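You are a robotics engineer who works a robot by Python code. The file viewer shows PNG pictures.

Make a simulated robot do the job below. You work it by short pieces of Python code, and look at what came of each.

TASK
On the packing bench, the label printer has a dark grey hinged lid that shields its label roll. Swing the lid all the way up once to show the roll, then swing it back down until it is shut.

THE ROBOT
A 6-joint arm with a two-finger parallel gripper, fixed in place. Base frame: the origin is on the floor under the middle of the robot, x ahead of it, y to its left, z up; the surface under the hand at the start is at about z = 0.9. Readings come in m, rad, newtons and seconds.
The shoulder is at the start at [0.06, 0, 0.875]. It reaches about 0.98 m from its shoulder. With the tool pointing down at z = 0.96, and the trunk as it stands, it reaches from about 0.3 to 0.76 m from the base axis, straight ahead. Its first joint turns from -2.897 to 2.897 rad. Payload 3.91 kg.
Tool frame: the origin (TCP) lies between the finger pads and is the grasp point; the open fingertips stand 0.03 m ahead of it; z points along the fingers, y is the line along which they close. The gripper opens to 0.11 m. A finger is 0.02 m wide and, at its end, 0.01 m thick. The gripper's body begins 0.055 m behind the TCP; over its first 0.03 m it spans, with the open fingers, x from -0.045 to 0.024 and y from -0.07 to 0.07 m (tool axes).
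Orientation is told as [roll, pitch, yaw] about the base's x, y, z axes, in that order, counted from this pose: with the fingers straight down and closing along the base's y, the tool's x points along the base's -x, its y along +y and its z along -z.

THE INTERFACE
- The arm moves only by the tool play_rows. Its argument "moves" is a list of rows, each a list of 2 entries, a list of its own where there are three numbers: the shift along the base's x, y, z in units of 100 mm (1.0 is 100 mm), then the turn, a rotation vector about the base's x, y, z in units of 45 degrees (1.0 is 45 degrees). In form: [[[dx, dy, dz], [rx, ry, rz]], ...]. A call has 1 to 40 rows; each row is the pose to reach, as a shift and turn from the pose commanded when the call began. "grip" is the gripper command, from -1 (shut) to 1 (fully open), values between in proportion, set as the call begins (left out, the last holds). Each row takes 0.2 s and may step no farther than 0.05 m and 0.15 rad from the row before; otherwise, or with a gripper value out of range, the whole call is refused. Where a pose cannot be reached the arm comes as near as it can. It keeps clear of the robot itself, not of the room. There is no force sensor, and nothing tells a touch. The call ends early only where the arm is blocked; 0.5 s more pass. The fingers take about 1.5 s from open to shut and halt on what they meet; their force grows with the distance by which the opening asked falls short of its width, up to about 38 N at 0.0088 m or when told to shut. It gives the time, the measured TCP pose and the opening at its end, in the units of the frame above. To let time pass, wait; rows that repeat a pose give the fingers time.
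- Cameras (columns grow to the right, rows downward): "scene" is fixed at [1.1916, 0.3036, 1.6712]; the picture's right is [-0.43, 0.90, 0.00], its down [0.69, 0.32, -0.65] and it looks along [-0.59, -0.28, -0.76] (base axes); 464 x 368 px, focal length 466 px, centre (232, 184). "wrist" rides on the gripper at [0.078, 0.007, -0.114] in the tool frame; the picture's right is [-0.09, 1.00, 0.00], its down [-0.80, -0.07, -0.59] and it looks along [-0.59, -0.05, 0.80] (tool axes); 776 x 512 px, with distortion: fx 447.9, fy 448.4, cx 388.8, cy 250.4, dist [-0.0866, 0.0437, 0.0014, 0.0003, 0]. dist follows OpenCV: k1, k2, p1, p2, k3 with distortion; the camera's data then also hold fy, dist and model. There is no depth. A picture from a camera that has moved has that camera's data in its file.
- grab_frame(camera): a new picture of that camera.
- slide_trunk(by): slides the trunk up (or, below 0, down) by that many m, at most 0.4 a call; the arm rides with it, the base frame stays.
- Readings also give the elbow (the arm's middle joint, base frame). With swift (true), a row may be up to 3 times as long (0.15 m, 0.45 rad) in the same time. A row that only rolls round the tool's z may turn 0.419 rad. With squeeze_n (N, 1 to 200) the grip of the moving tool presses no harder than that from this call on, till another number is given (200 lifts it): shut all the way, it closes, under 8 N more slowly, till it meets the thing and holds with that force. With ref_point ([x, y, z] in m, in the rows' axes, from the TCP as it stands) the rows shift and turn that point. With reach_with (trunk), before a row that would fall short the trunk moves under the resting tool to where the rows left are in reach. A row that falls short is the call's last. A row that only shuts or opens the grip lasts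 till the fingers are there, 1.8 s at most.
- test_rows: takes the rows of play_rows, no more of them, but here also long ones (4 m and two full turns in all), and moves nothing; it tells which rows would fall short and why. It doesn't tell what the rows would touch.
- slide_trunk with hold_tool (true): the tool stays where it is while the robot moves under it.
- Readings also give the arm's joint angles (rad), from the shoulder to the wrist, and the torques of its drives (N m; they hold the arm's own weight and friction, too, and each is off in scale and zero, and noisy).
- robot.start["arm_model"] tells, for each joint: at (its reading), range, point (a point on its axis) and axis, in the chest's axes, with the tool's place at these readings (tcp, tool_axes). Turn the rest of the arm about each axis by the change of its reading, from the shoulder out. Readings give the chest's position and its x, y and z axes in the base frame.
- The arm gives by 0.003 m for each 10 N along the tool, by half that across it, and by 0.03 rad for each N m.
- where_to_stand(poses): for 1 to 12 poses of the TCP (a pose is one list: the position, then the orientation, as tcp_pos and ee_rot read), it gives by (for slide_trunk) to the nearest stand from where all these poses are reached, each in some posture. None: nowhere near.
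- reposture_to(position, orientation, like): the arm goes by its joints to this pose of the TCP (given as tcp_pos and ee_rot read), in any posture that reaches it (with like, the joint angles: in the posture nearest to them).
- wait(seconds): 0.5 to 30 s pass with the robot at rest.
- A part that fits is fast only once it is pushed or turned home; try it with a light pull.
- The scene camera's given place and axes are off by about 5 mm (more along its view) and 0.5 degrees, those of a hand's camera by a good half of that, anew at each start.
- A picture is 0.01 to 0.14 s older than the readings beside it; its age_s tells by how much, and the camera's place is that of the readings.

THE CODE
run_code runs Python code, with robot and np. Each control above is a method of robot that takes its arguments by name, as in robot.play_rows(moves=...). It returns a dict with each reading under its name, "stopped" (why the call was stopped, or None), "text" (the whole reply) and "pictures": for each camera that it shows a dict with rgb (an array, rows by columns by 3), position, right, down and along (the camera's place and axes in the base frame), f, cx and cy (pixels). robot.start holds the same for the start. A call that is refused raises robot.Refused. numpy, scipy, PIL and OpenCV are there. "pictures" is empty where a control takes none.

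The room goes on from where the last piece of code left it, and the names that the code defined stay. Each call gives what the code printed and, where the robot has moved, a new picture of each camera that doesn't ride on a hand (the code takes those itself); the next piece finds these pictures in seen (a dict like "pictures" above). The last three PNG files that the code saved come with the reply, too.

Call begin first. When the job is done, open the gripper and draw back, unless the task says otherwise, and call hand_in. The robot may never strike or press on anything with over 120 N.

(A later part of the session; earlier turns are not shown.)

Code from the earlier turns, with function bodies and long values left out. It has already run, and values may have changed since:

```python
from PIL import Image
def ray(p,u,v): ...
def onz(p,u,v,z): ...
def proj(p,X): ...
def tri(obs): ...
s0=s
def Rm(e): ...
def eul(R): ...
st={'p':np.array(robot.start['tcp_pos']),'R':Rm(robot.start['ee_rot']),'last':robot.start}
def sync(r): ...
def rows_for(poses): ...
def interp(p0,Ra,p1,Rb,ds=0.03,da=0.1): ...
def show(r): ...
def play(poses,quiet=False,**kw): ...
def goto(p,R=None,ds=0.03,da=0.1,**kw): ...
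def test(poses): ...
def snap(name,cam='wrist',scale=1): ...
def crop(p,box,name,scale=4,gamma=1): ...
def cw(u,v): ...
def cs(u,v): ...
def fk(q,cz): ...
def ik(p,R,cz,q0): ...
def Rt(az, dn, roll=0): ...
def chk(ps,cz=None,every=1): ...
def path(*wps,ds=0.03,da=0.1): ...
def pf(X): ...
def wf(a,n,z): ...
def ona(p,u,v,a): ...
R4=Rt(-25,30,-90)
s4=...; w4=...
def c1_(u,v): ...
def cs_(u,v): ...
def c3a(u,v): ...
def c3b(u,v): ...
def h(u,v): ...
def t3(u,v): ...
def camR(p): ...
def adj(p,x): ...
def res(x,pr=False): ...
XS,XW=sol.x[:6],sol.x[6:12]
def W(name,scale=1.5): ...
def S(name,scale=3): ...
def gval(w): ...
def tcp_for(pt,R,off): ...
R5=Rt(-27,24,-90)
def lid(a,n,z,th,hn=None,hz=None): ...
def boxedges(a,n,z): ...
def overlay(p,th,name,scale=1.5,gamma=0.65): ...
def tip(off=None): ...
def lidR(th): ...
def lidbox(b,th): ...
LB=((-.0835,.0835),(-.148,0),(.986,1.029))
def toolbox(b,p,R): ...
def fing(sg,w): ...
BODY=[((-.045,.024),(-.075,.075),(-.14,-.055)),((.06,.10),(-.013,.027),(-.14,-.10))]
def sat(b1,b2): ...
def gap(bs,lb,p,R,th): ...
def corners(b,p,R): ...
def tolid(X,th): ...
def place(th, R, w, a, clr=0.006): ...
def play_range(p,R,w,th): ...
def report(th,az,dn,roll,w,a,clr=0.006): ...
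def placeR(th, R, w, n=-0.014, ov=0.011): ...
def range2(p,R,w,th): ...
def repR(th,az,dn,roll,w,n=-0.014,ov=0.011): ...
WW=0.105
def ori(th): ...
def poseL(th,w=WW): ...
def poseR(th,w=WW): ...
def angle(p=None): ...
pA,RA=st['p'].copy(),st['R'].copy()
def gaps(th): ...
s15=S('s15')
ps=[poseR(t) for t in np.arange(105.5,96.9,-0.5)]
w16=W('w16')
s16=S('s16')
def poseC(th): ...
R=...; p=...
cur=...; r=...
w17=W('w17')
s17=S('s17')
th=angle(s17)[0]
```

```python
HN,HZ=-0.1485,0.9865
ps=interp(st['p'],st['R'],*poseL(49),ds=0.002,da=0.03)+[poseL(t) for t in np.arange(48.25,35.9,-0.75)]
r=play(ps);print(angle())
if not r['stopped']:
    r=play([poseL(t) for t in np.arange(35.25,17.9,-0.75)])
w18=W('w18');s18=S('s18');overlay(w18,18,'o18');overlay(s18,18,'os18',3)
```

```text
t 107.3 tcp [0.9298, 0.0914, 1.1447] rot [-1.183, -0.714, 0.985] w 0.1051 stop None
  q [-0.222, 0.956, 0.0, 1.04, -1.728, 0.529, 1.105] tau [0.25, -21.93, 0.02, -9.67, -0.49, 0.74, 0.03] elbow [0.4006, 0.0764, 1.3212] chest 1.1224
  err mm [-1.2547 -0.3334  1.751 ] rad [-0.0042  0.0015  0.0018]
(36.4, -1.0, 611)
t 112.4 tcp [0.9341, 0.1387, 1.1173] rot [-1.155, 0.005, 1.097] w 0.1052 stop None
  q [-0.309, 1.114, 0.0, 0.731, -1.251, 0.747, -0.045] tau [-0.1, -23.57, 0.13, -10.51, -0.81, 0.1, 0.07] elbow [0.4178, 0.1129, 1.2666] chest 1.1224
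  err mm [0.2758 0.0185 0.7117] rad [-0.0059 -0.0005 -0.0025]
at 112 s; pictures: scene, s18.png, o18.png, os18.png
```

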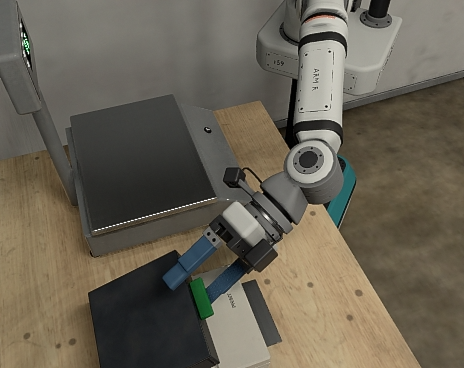

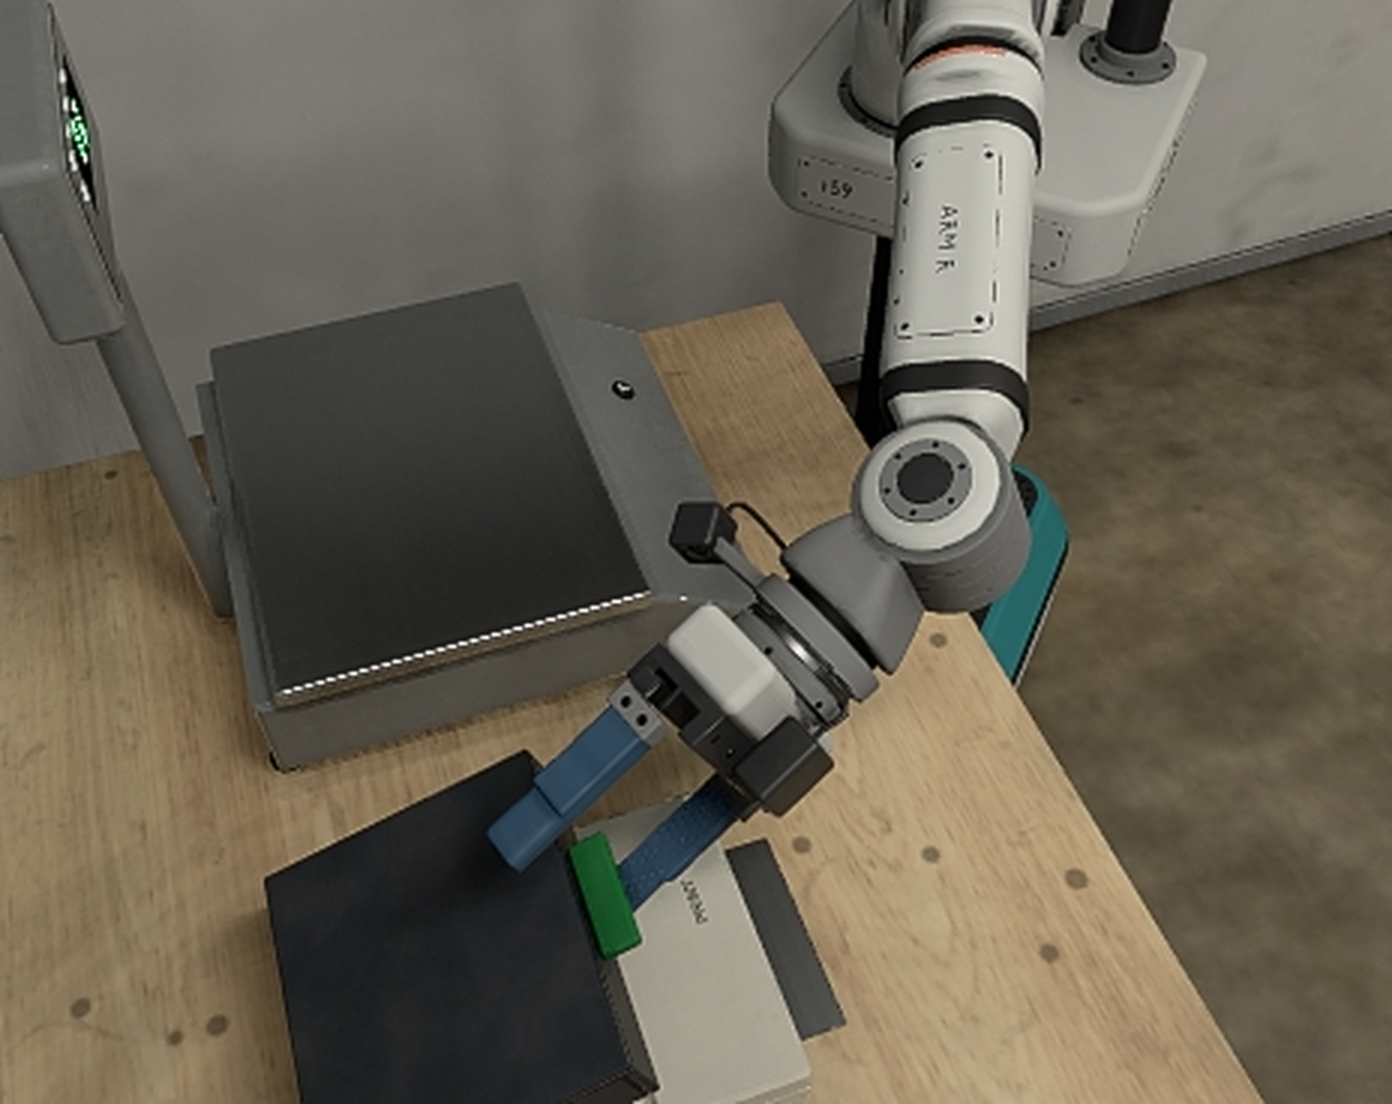

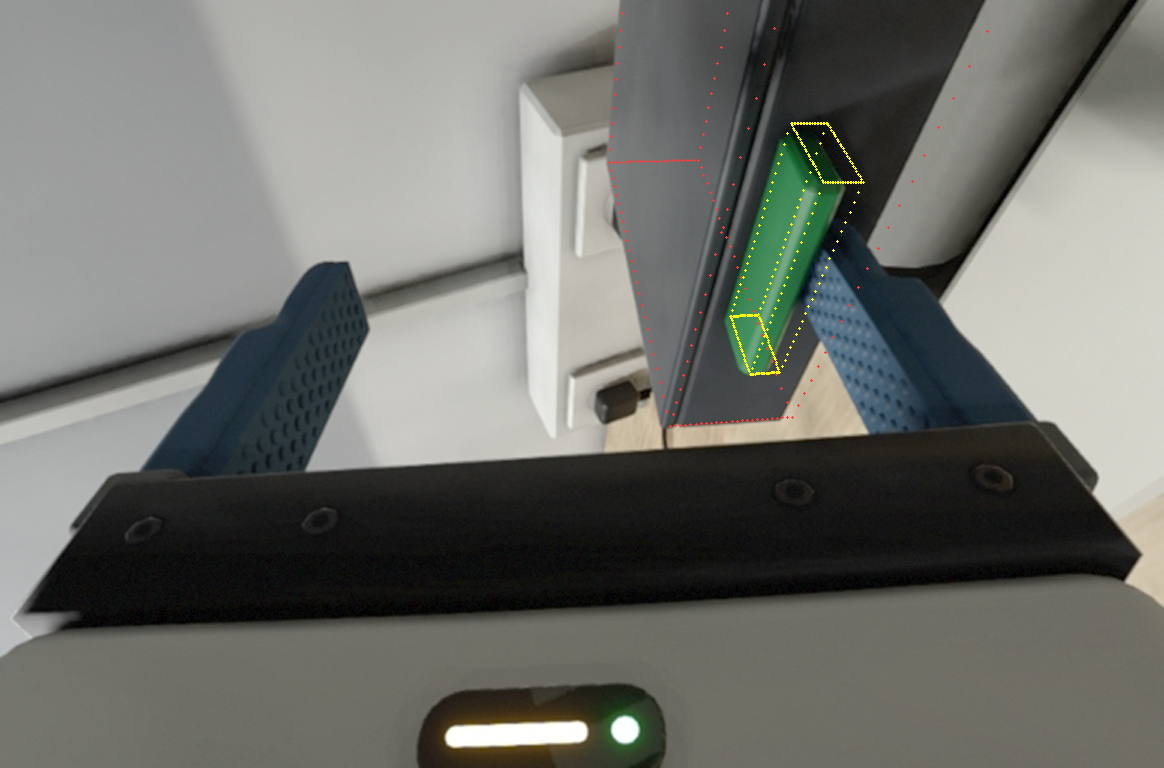

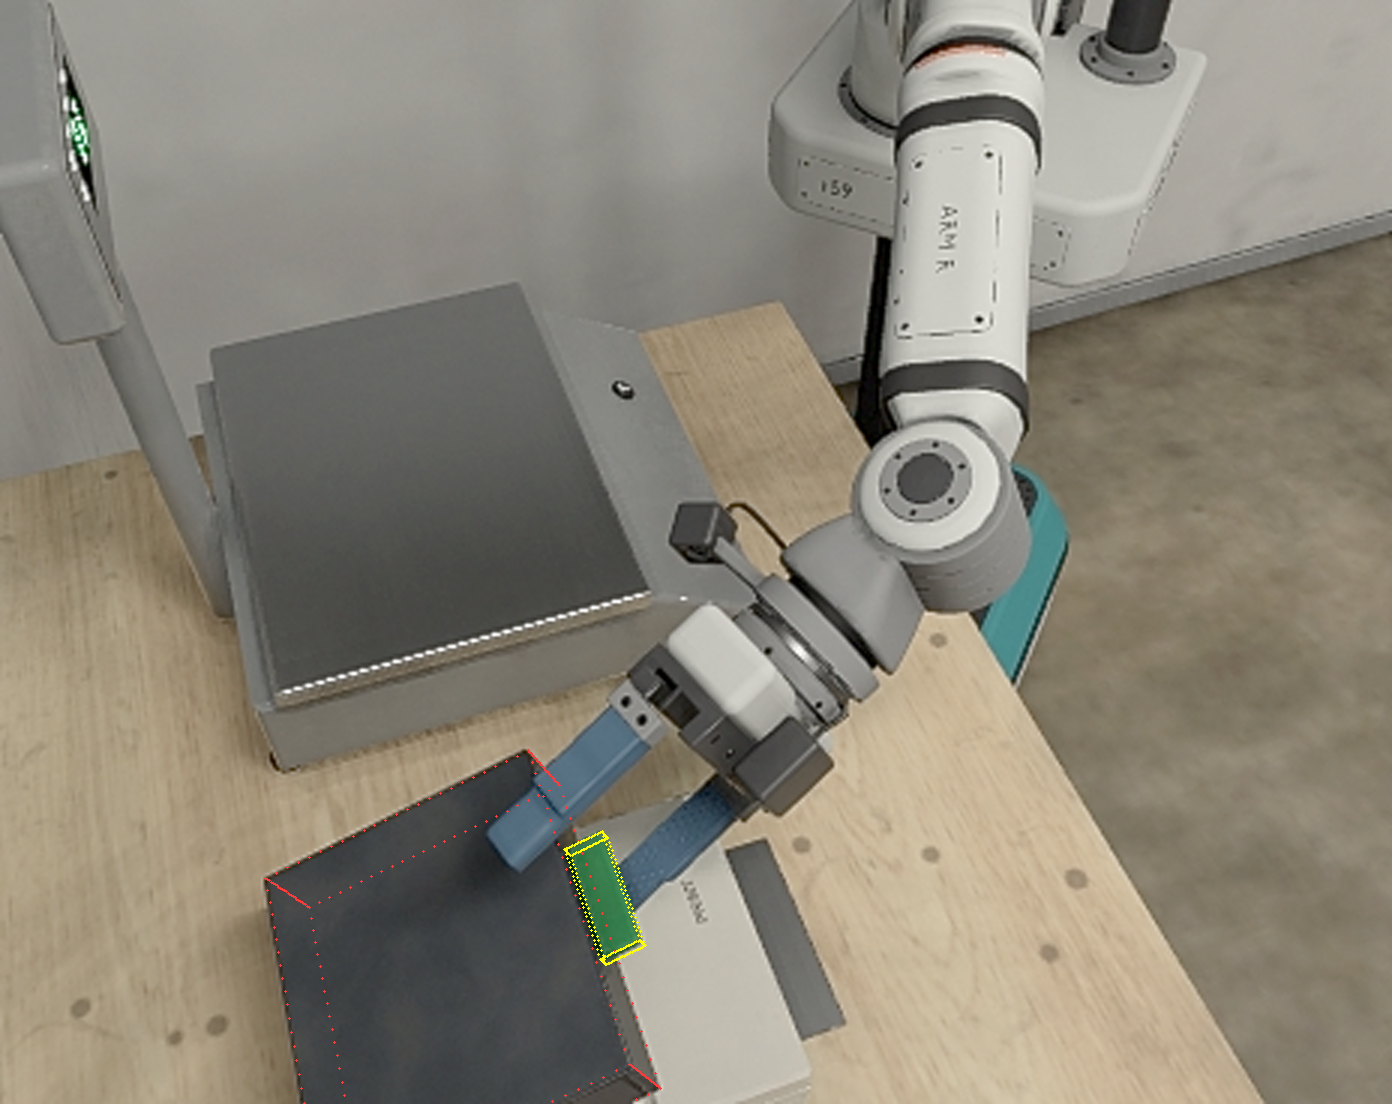

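```python
offW=(0,WW/2,0.03)
ps=[poseL(t) for t in np.arange(17,2.9,-1)]
ps+=interp(*ps[-1],tcp_for(wf(0,0.009,1.0),R5,offW),R5,ds=0.0015)
r=play(ps);print(tip());robot.wait(seconds=1.0)
w19=W('w19');overlay(w19,0,'o19');s19=S('s19')
```

```text
t 117.9 tcp [0.923, 0.149, 1.0598] rot [-1.155, 0.005, 1.097] w 0.1051 stop None
  q [-0.325, 1.141, 0.0, 0.836, -1.391, 0.731, 0.152] tau [0.43, -23.27, -0.03, -10.06, -0.57, 0.19, -0.05] elbow [0.4214, 0.1213, 1.2538] chest 1.1224
  err mm [ 0.8554 -0.3355 -0.3632] rad [-0.0059 -0.0005 -0.0025]
[0.0001 0.0079 0.9996]
at 119 s; pictures: scene, w19.png, o19.png, s19.png
```

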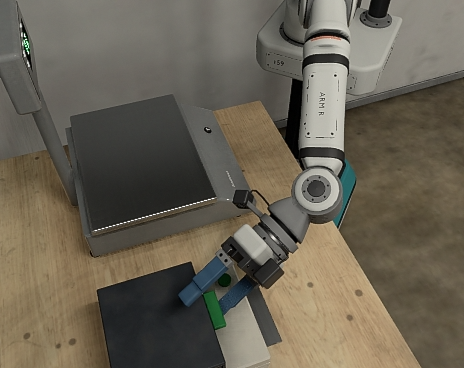

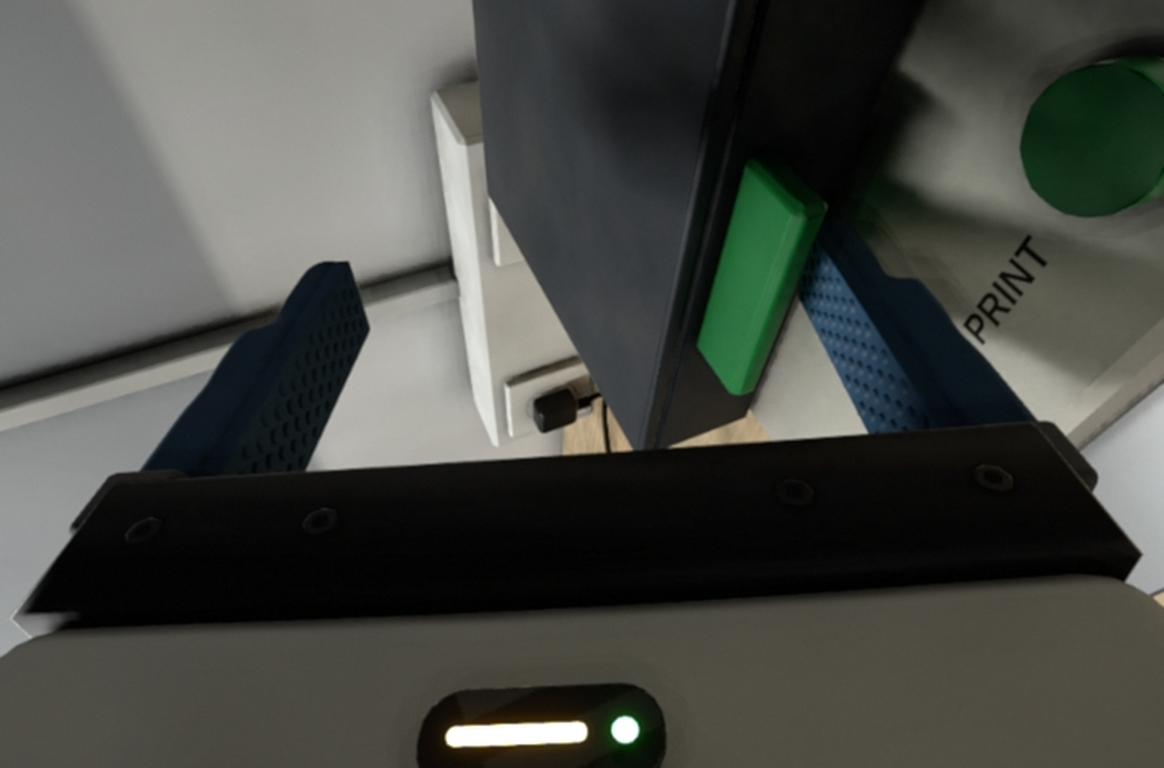

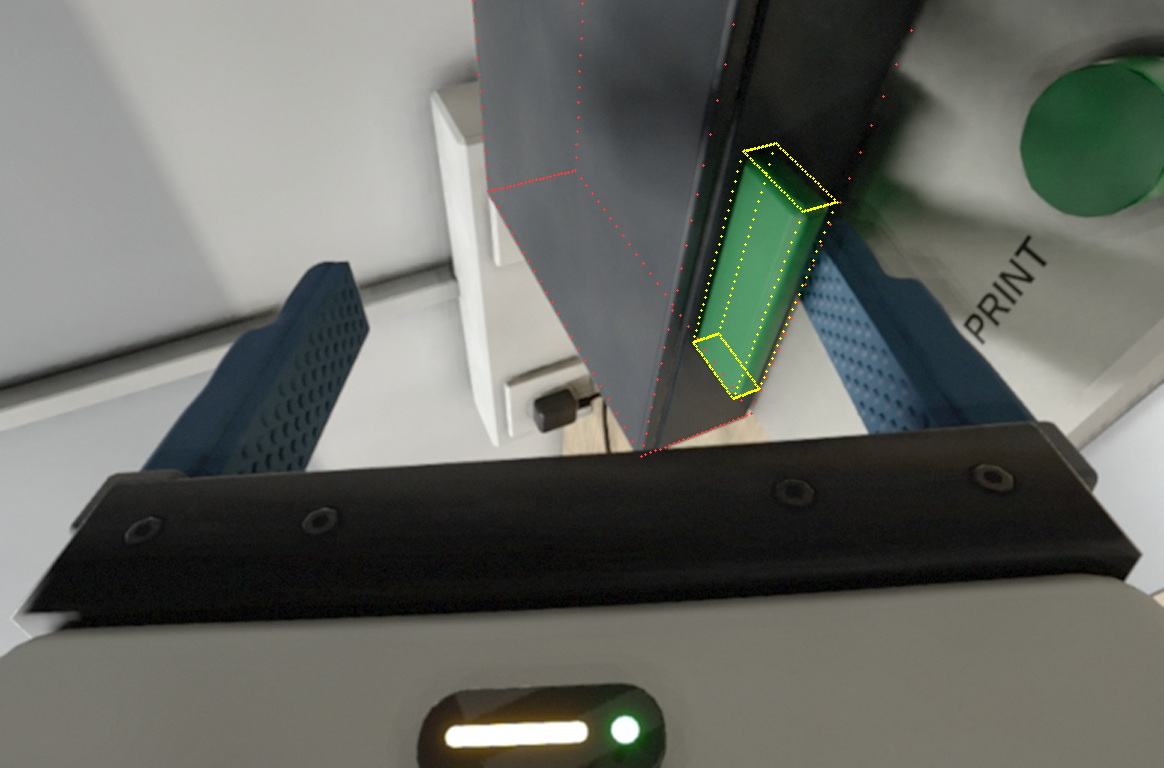

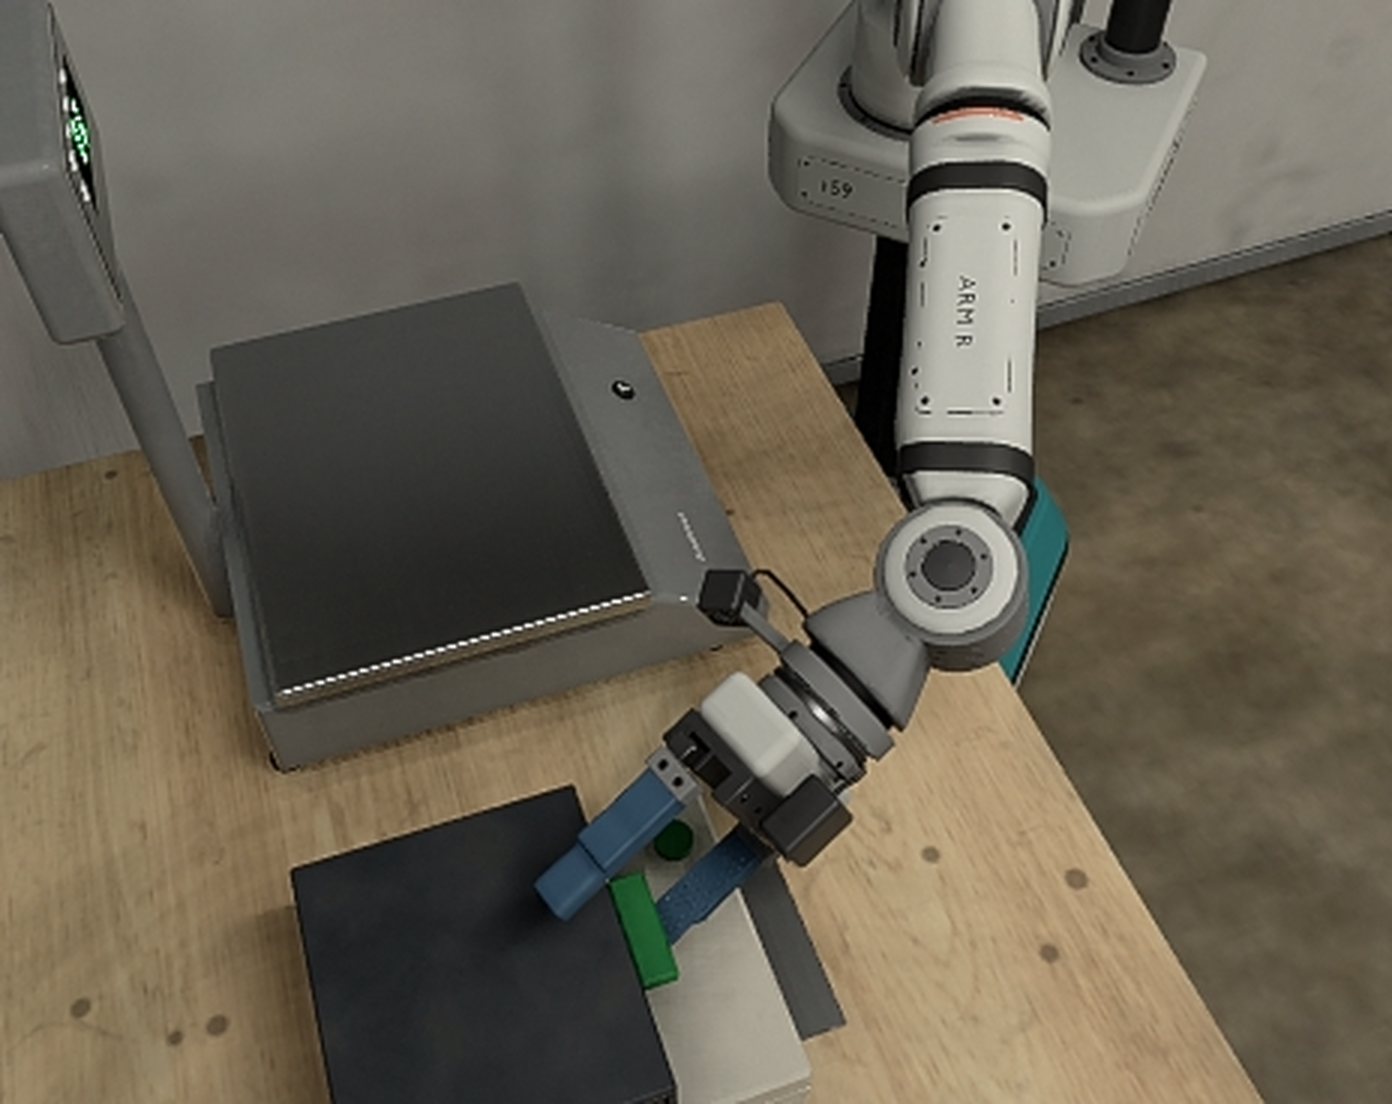

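```python
goto(tcp_for(wf(-0.004,0.030,1.005),R5,offW),R5,ds=0.005,quiet=True)
goto(tcp_for(wf(-0.008,0.060,1.030),R5,offW),R5,ds=0.01,quiet=True)
goto([0.83,0.195,1.09],R4,ds=0.015,grip=1)
robot.wait(seconds=1.0)
w20=W('w20');s20=S('s20')
print('angle now',angle(s20),'at start',angle(adj(s0,XS)))
a=s4['rgb'][250:368,85:295];b=s20['rgb'][250:368,85:295]
d=np.clip(np.abs(a.astype(int)-b.astype(int))*4,0,255).astype(np.uint8)
Image.fromarray(np.vstack([a,b,d])).resize((210*3,354*3),Image.BICUBIC).save('cmp_s.png')
a=w4['rgb'][0:260,250:560];b=w20['rgb'][0:260,250:560]
Image.fromarray((255*(np.hstack([a,b])/255.)**0.7).astype(np.uint8)).resize((1240,520),Image.BICUBIC).save('cmp_w.png')
```

```text
t 122.7 tcp [0.8278, 0.1959, 1.091] rot [-1.05, -0.004, 1.139] w 0.1097 stop None
  q [-0.419, 0.862, 0.0, 1.257, -1.379, 0.728, 0.265] tau [0.26, -20.44, 0.05, -9.22, -0.51, 0.28, 0.01] elbow [0.3596, 0.1341, 1.3544] chest 1.1224
  err mm [-2.2  0.9  1. ] rad [ 0.0025 -0.0042  0.0045]
angle now (-1.1, -0.2, 472) at start (-1.0, -0.1, 473)
at 124 s; pictures: scene, s20.png, cmp_s.png, cmp_w.png
```

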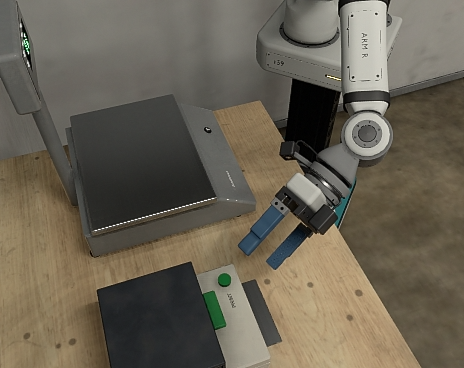

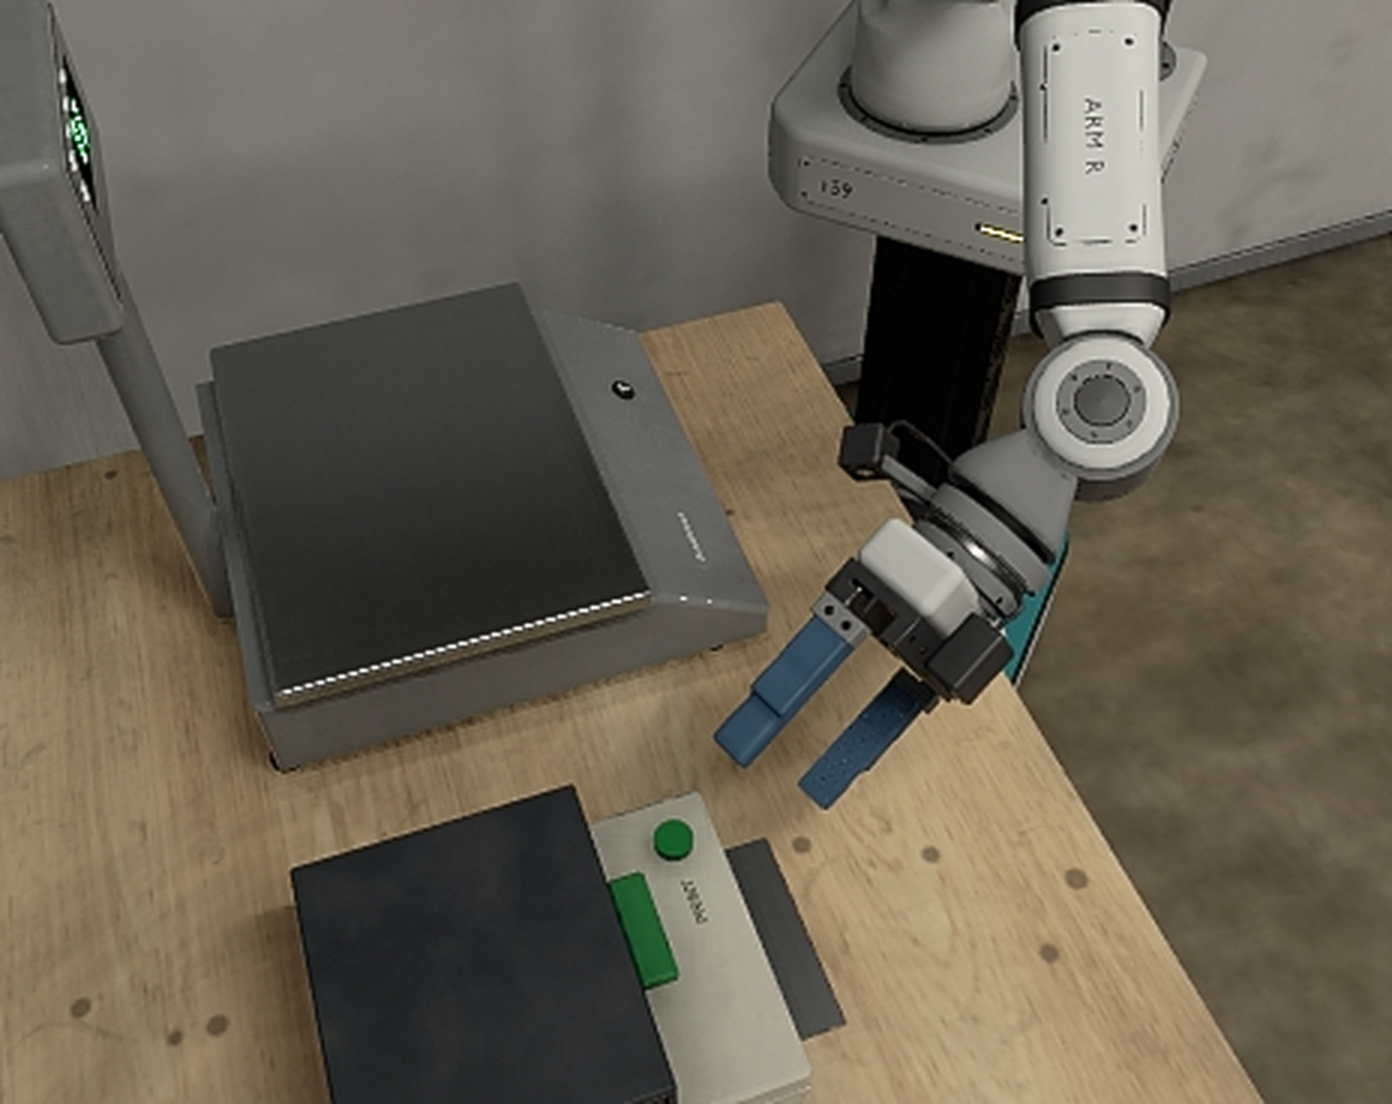

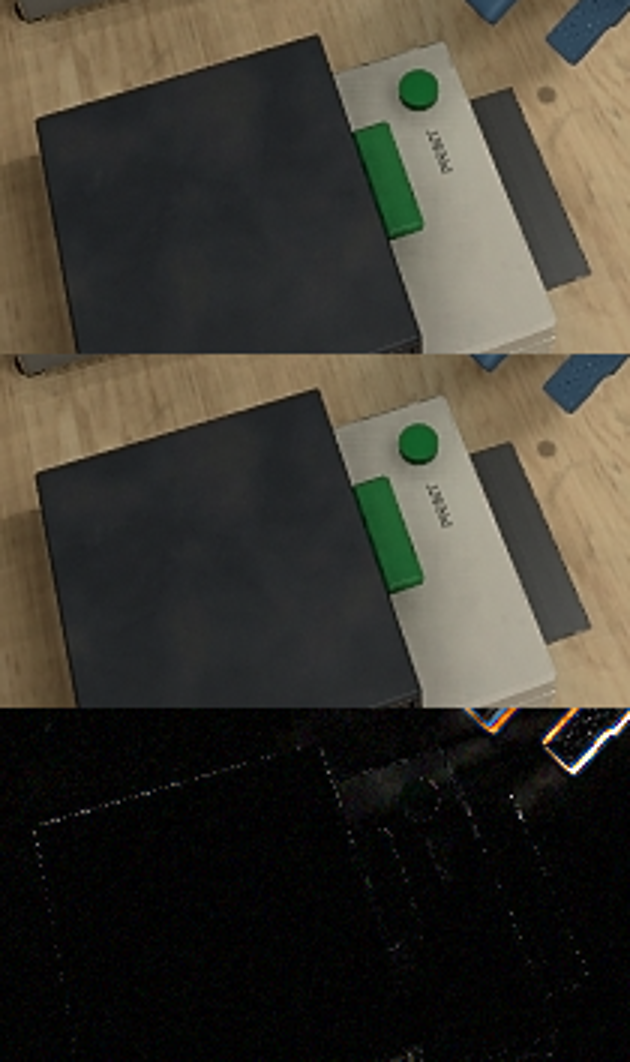

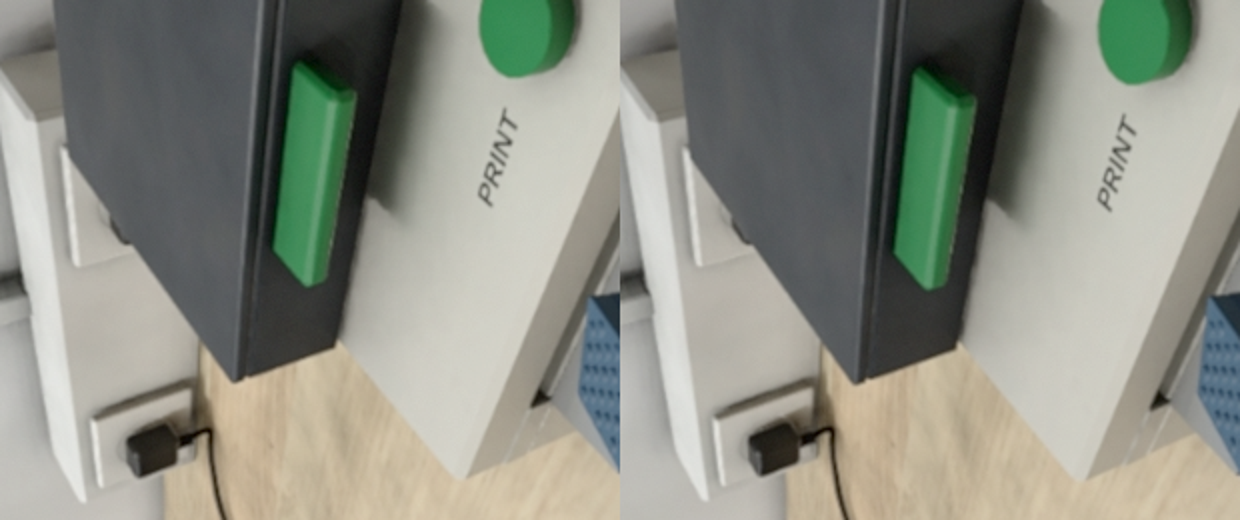

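```python
ps=path(([0.76,0.22,1.17],Rt(-22,42,-90)),([0.64,0.2,1.26],Rt(-15,60,-90)))
t=test(ps)
if 'every row' in t['text']: play(ps)
robot.wait(seconds=1.0);print(angle())
```

```text
every row is in reach
t 126.1 tcp [0.6395, 0.2009, 1.2632] rot [-0.528, -0.001, 1.313] w 0.1097 stop None
  q [-0.443, 0.319, 0.0, 1.489, -0.41, 0.955, -0.695] tau [0.18, -13.96, -0.16, -9.82, -0.27, -0.34, 0.05] elbow [0.2081, 0.0705, 1.4914] chest 1.1224
  err mm [-0.5  0.9  3.2] rad [-0.0002 -0.0045  0.004 ]
(-0.9, -0.2, 475)
at 127 s; pictures: scene
```

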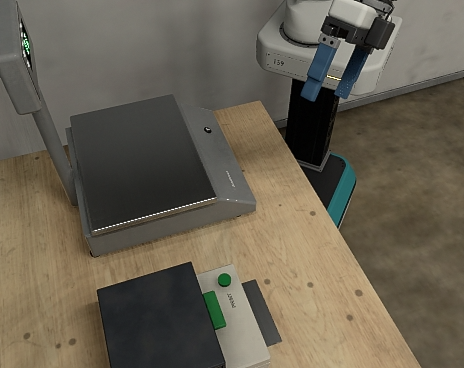

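Request:
hand_in()

```text
Handed in.
```

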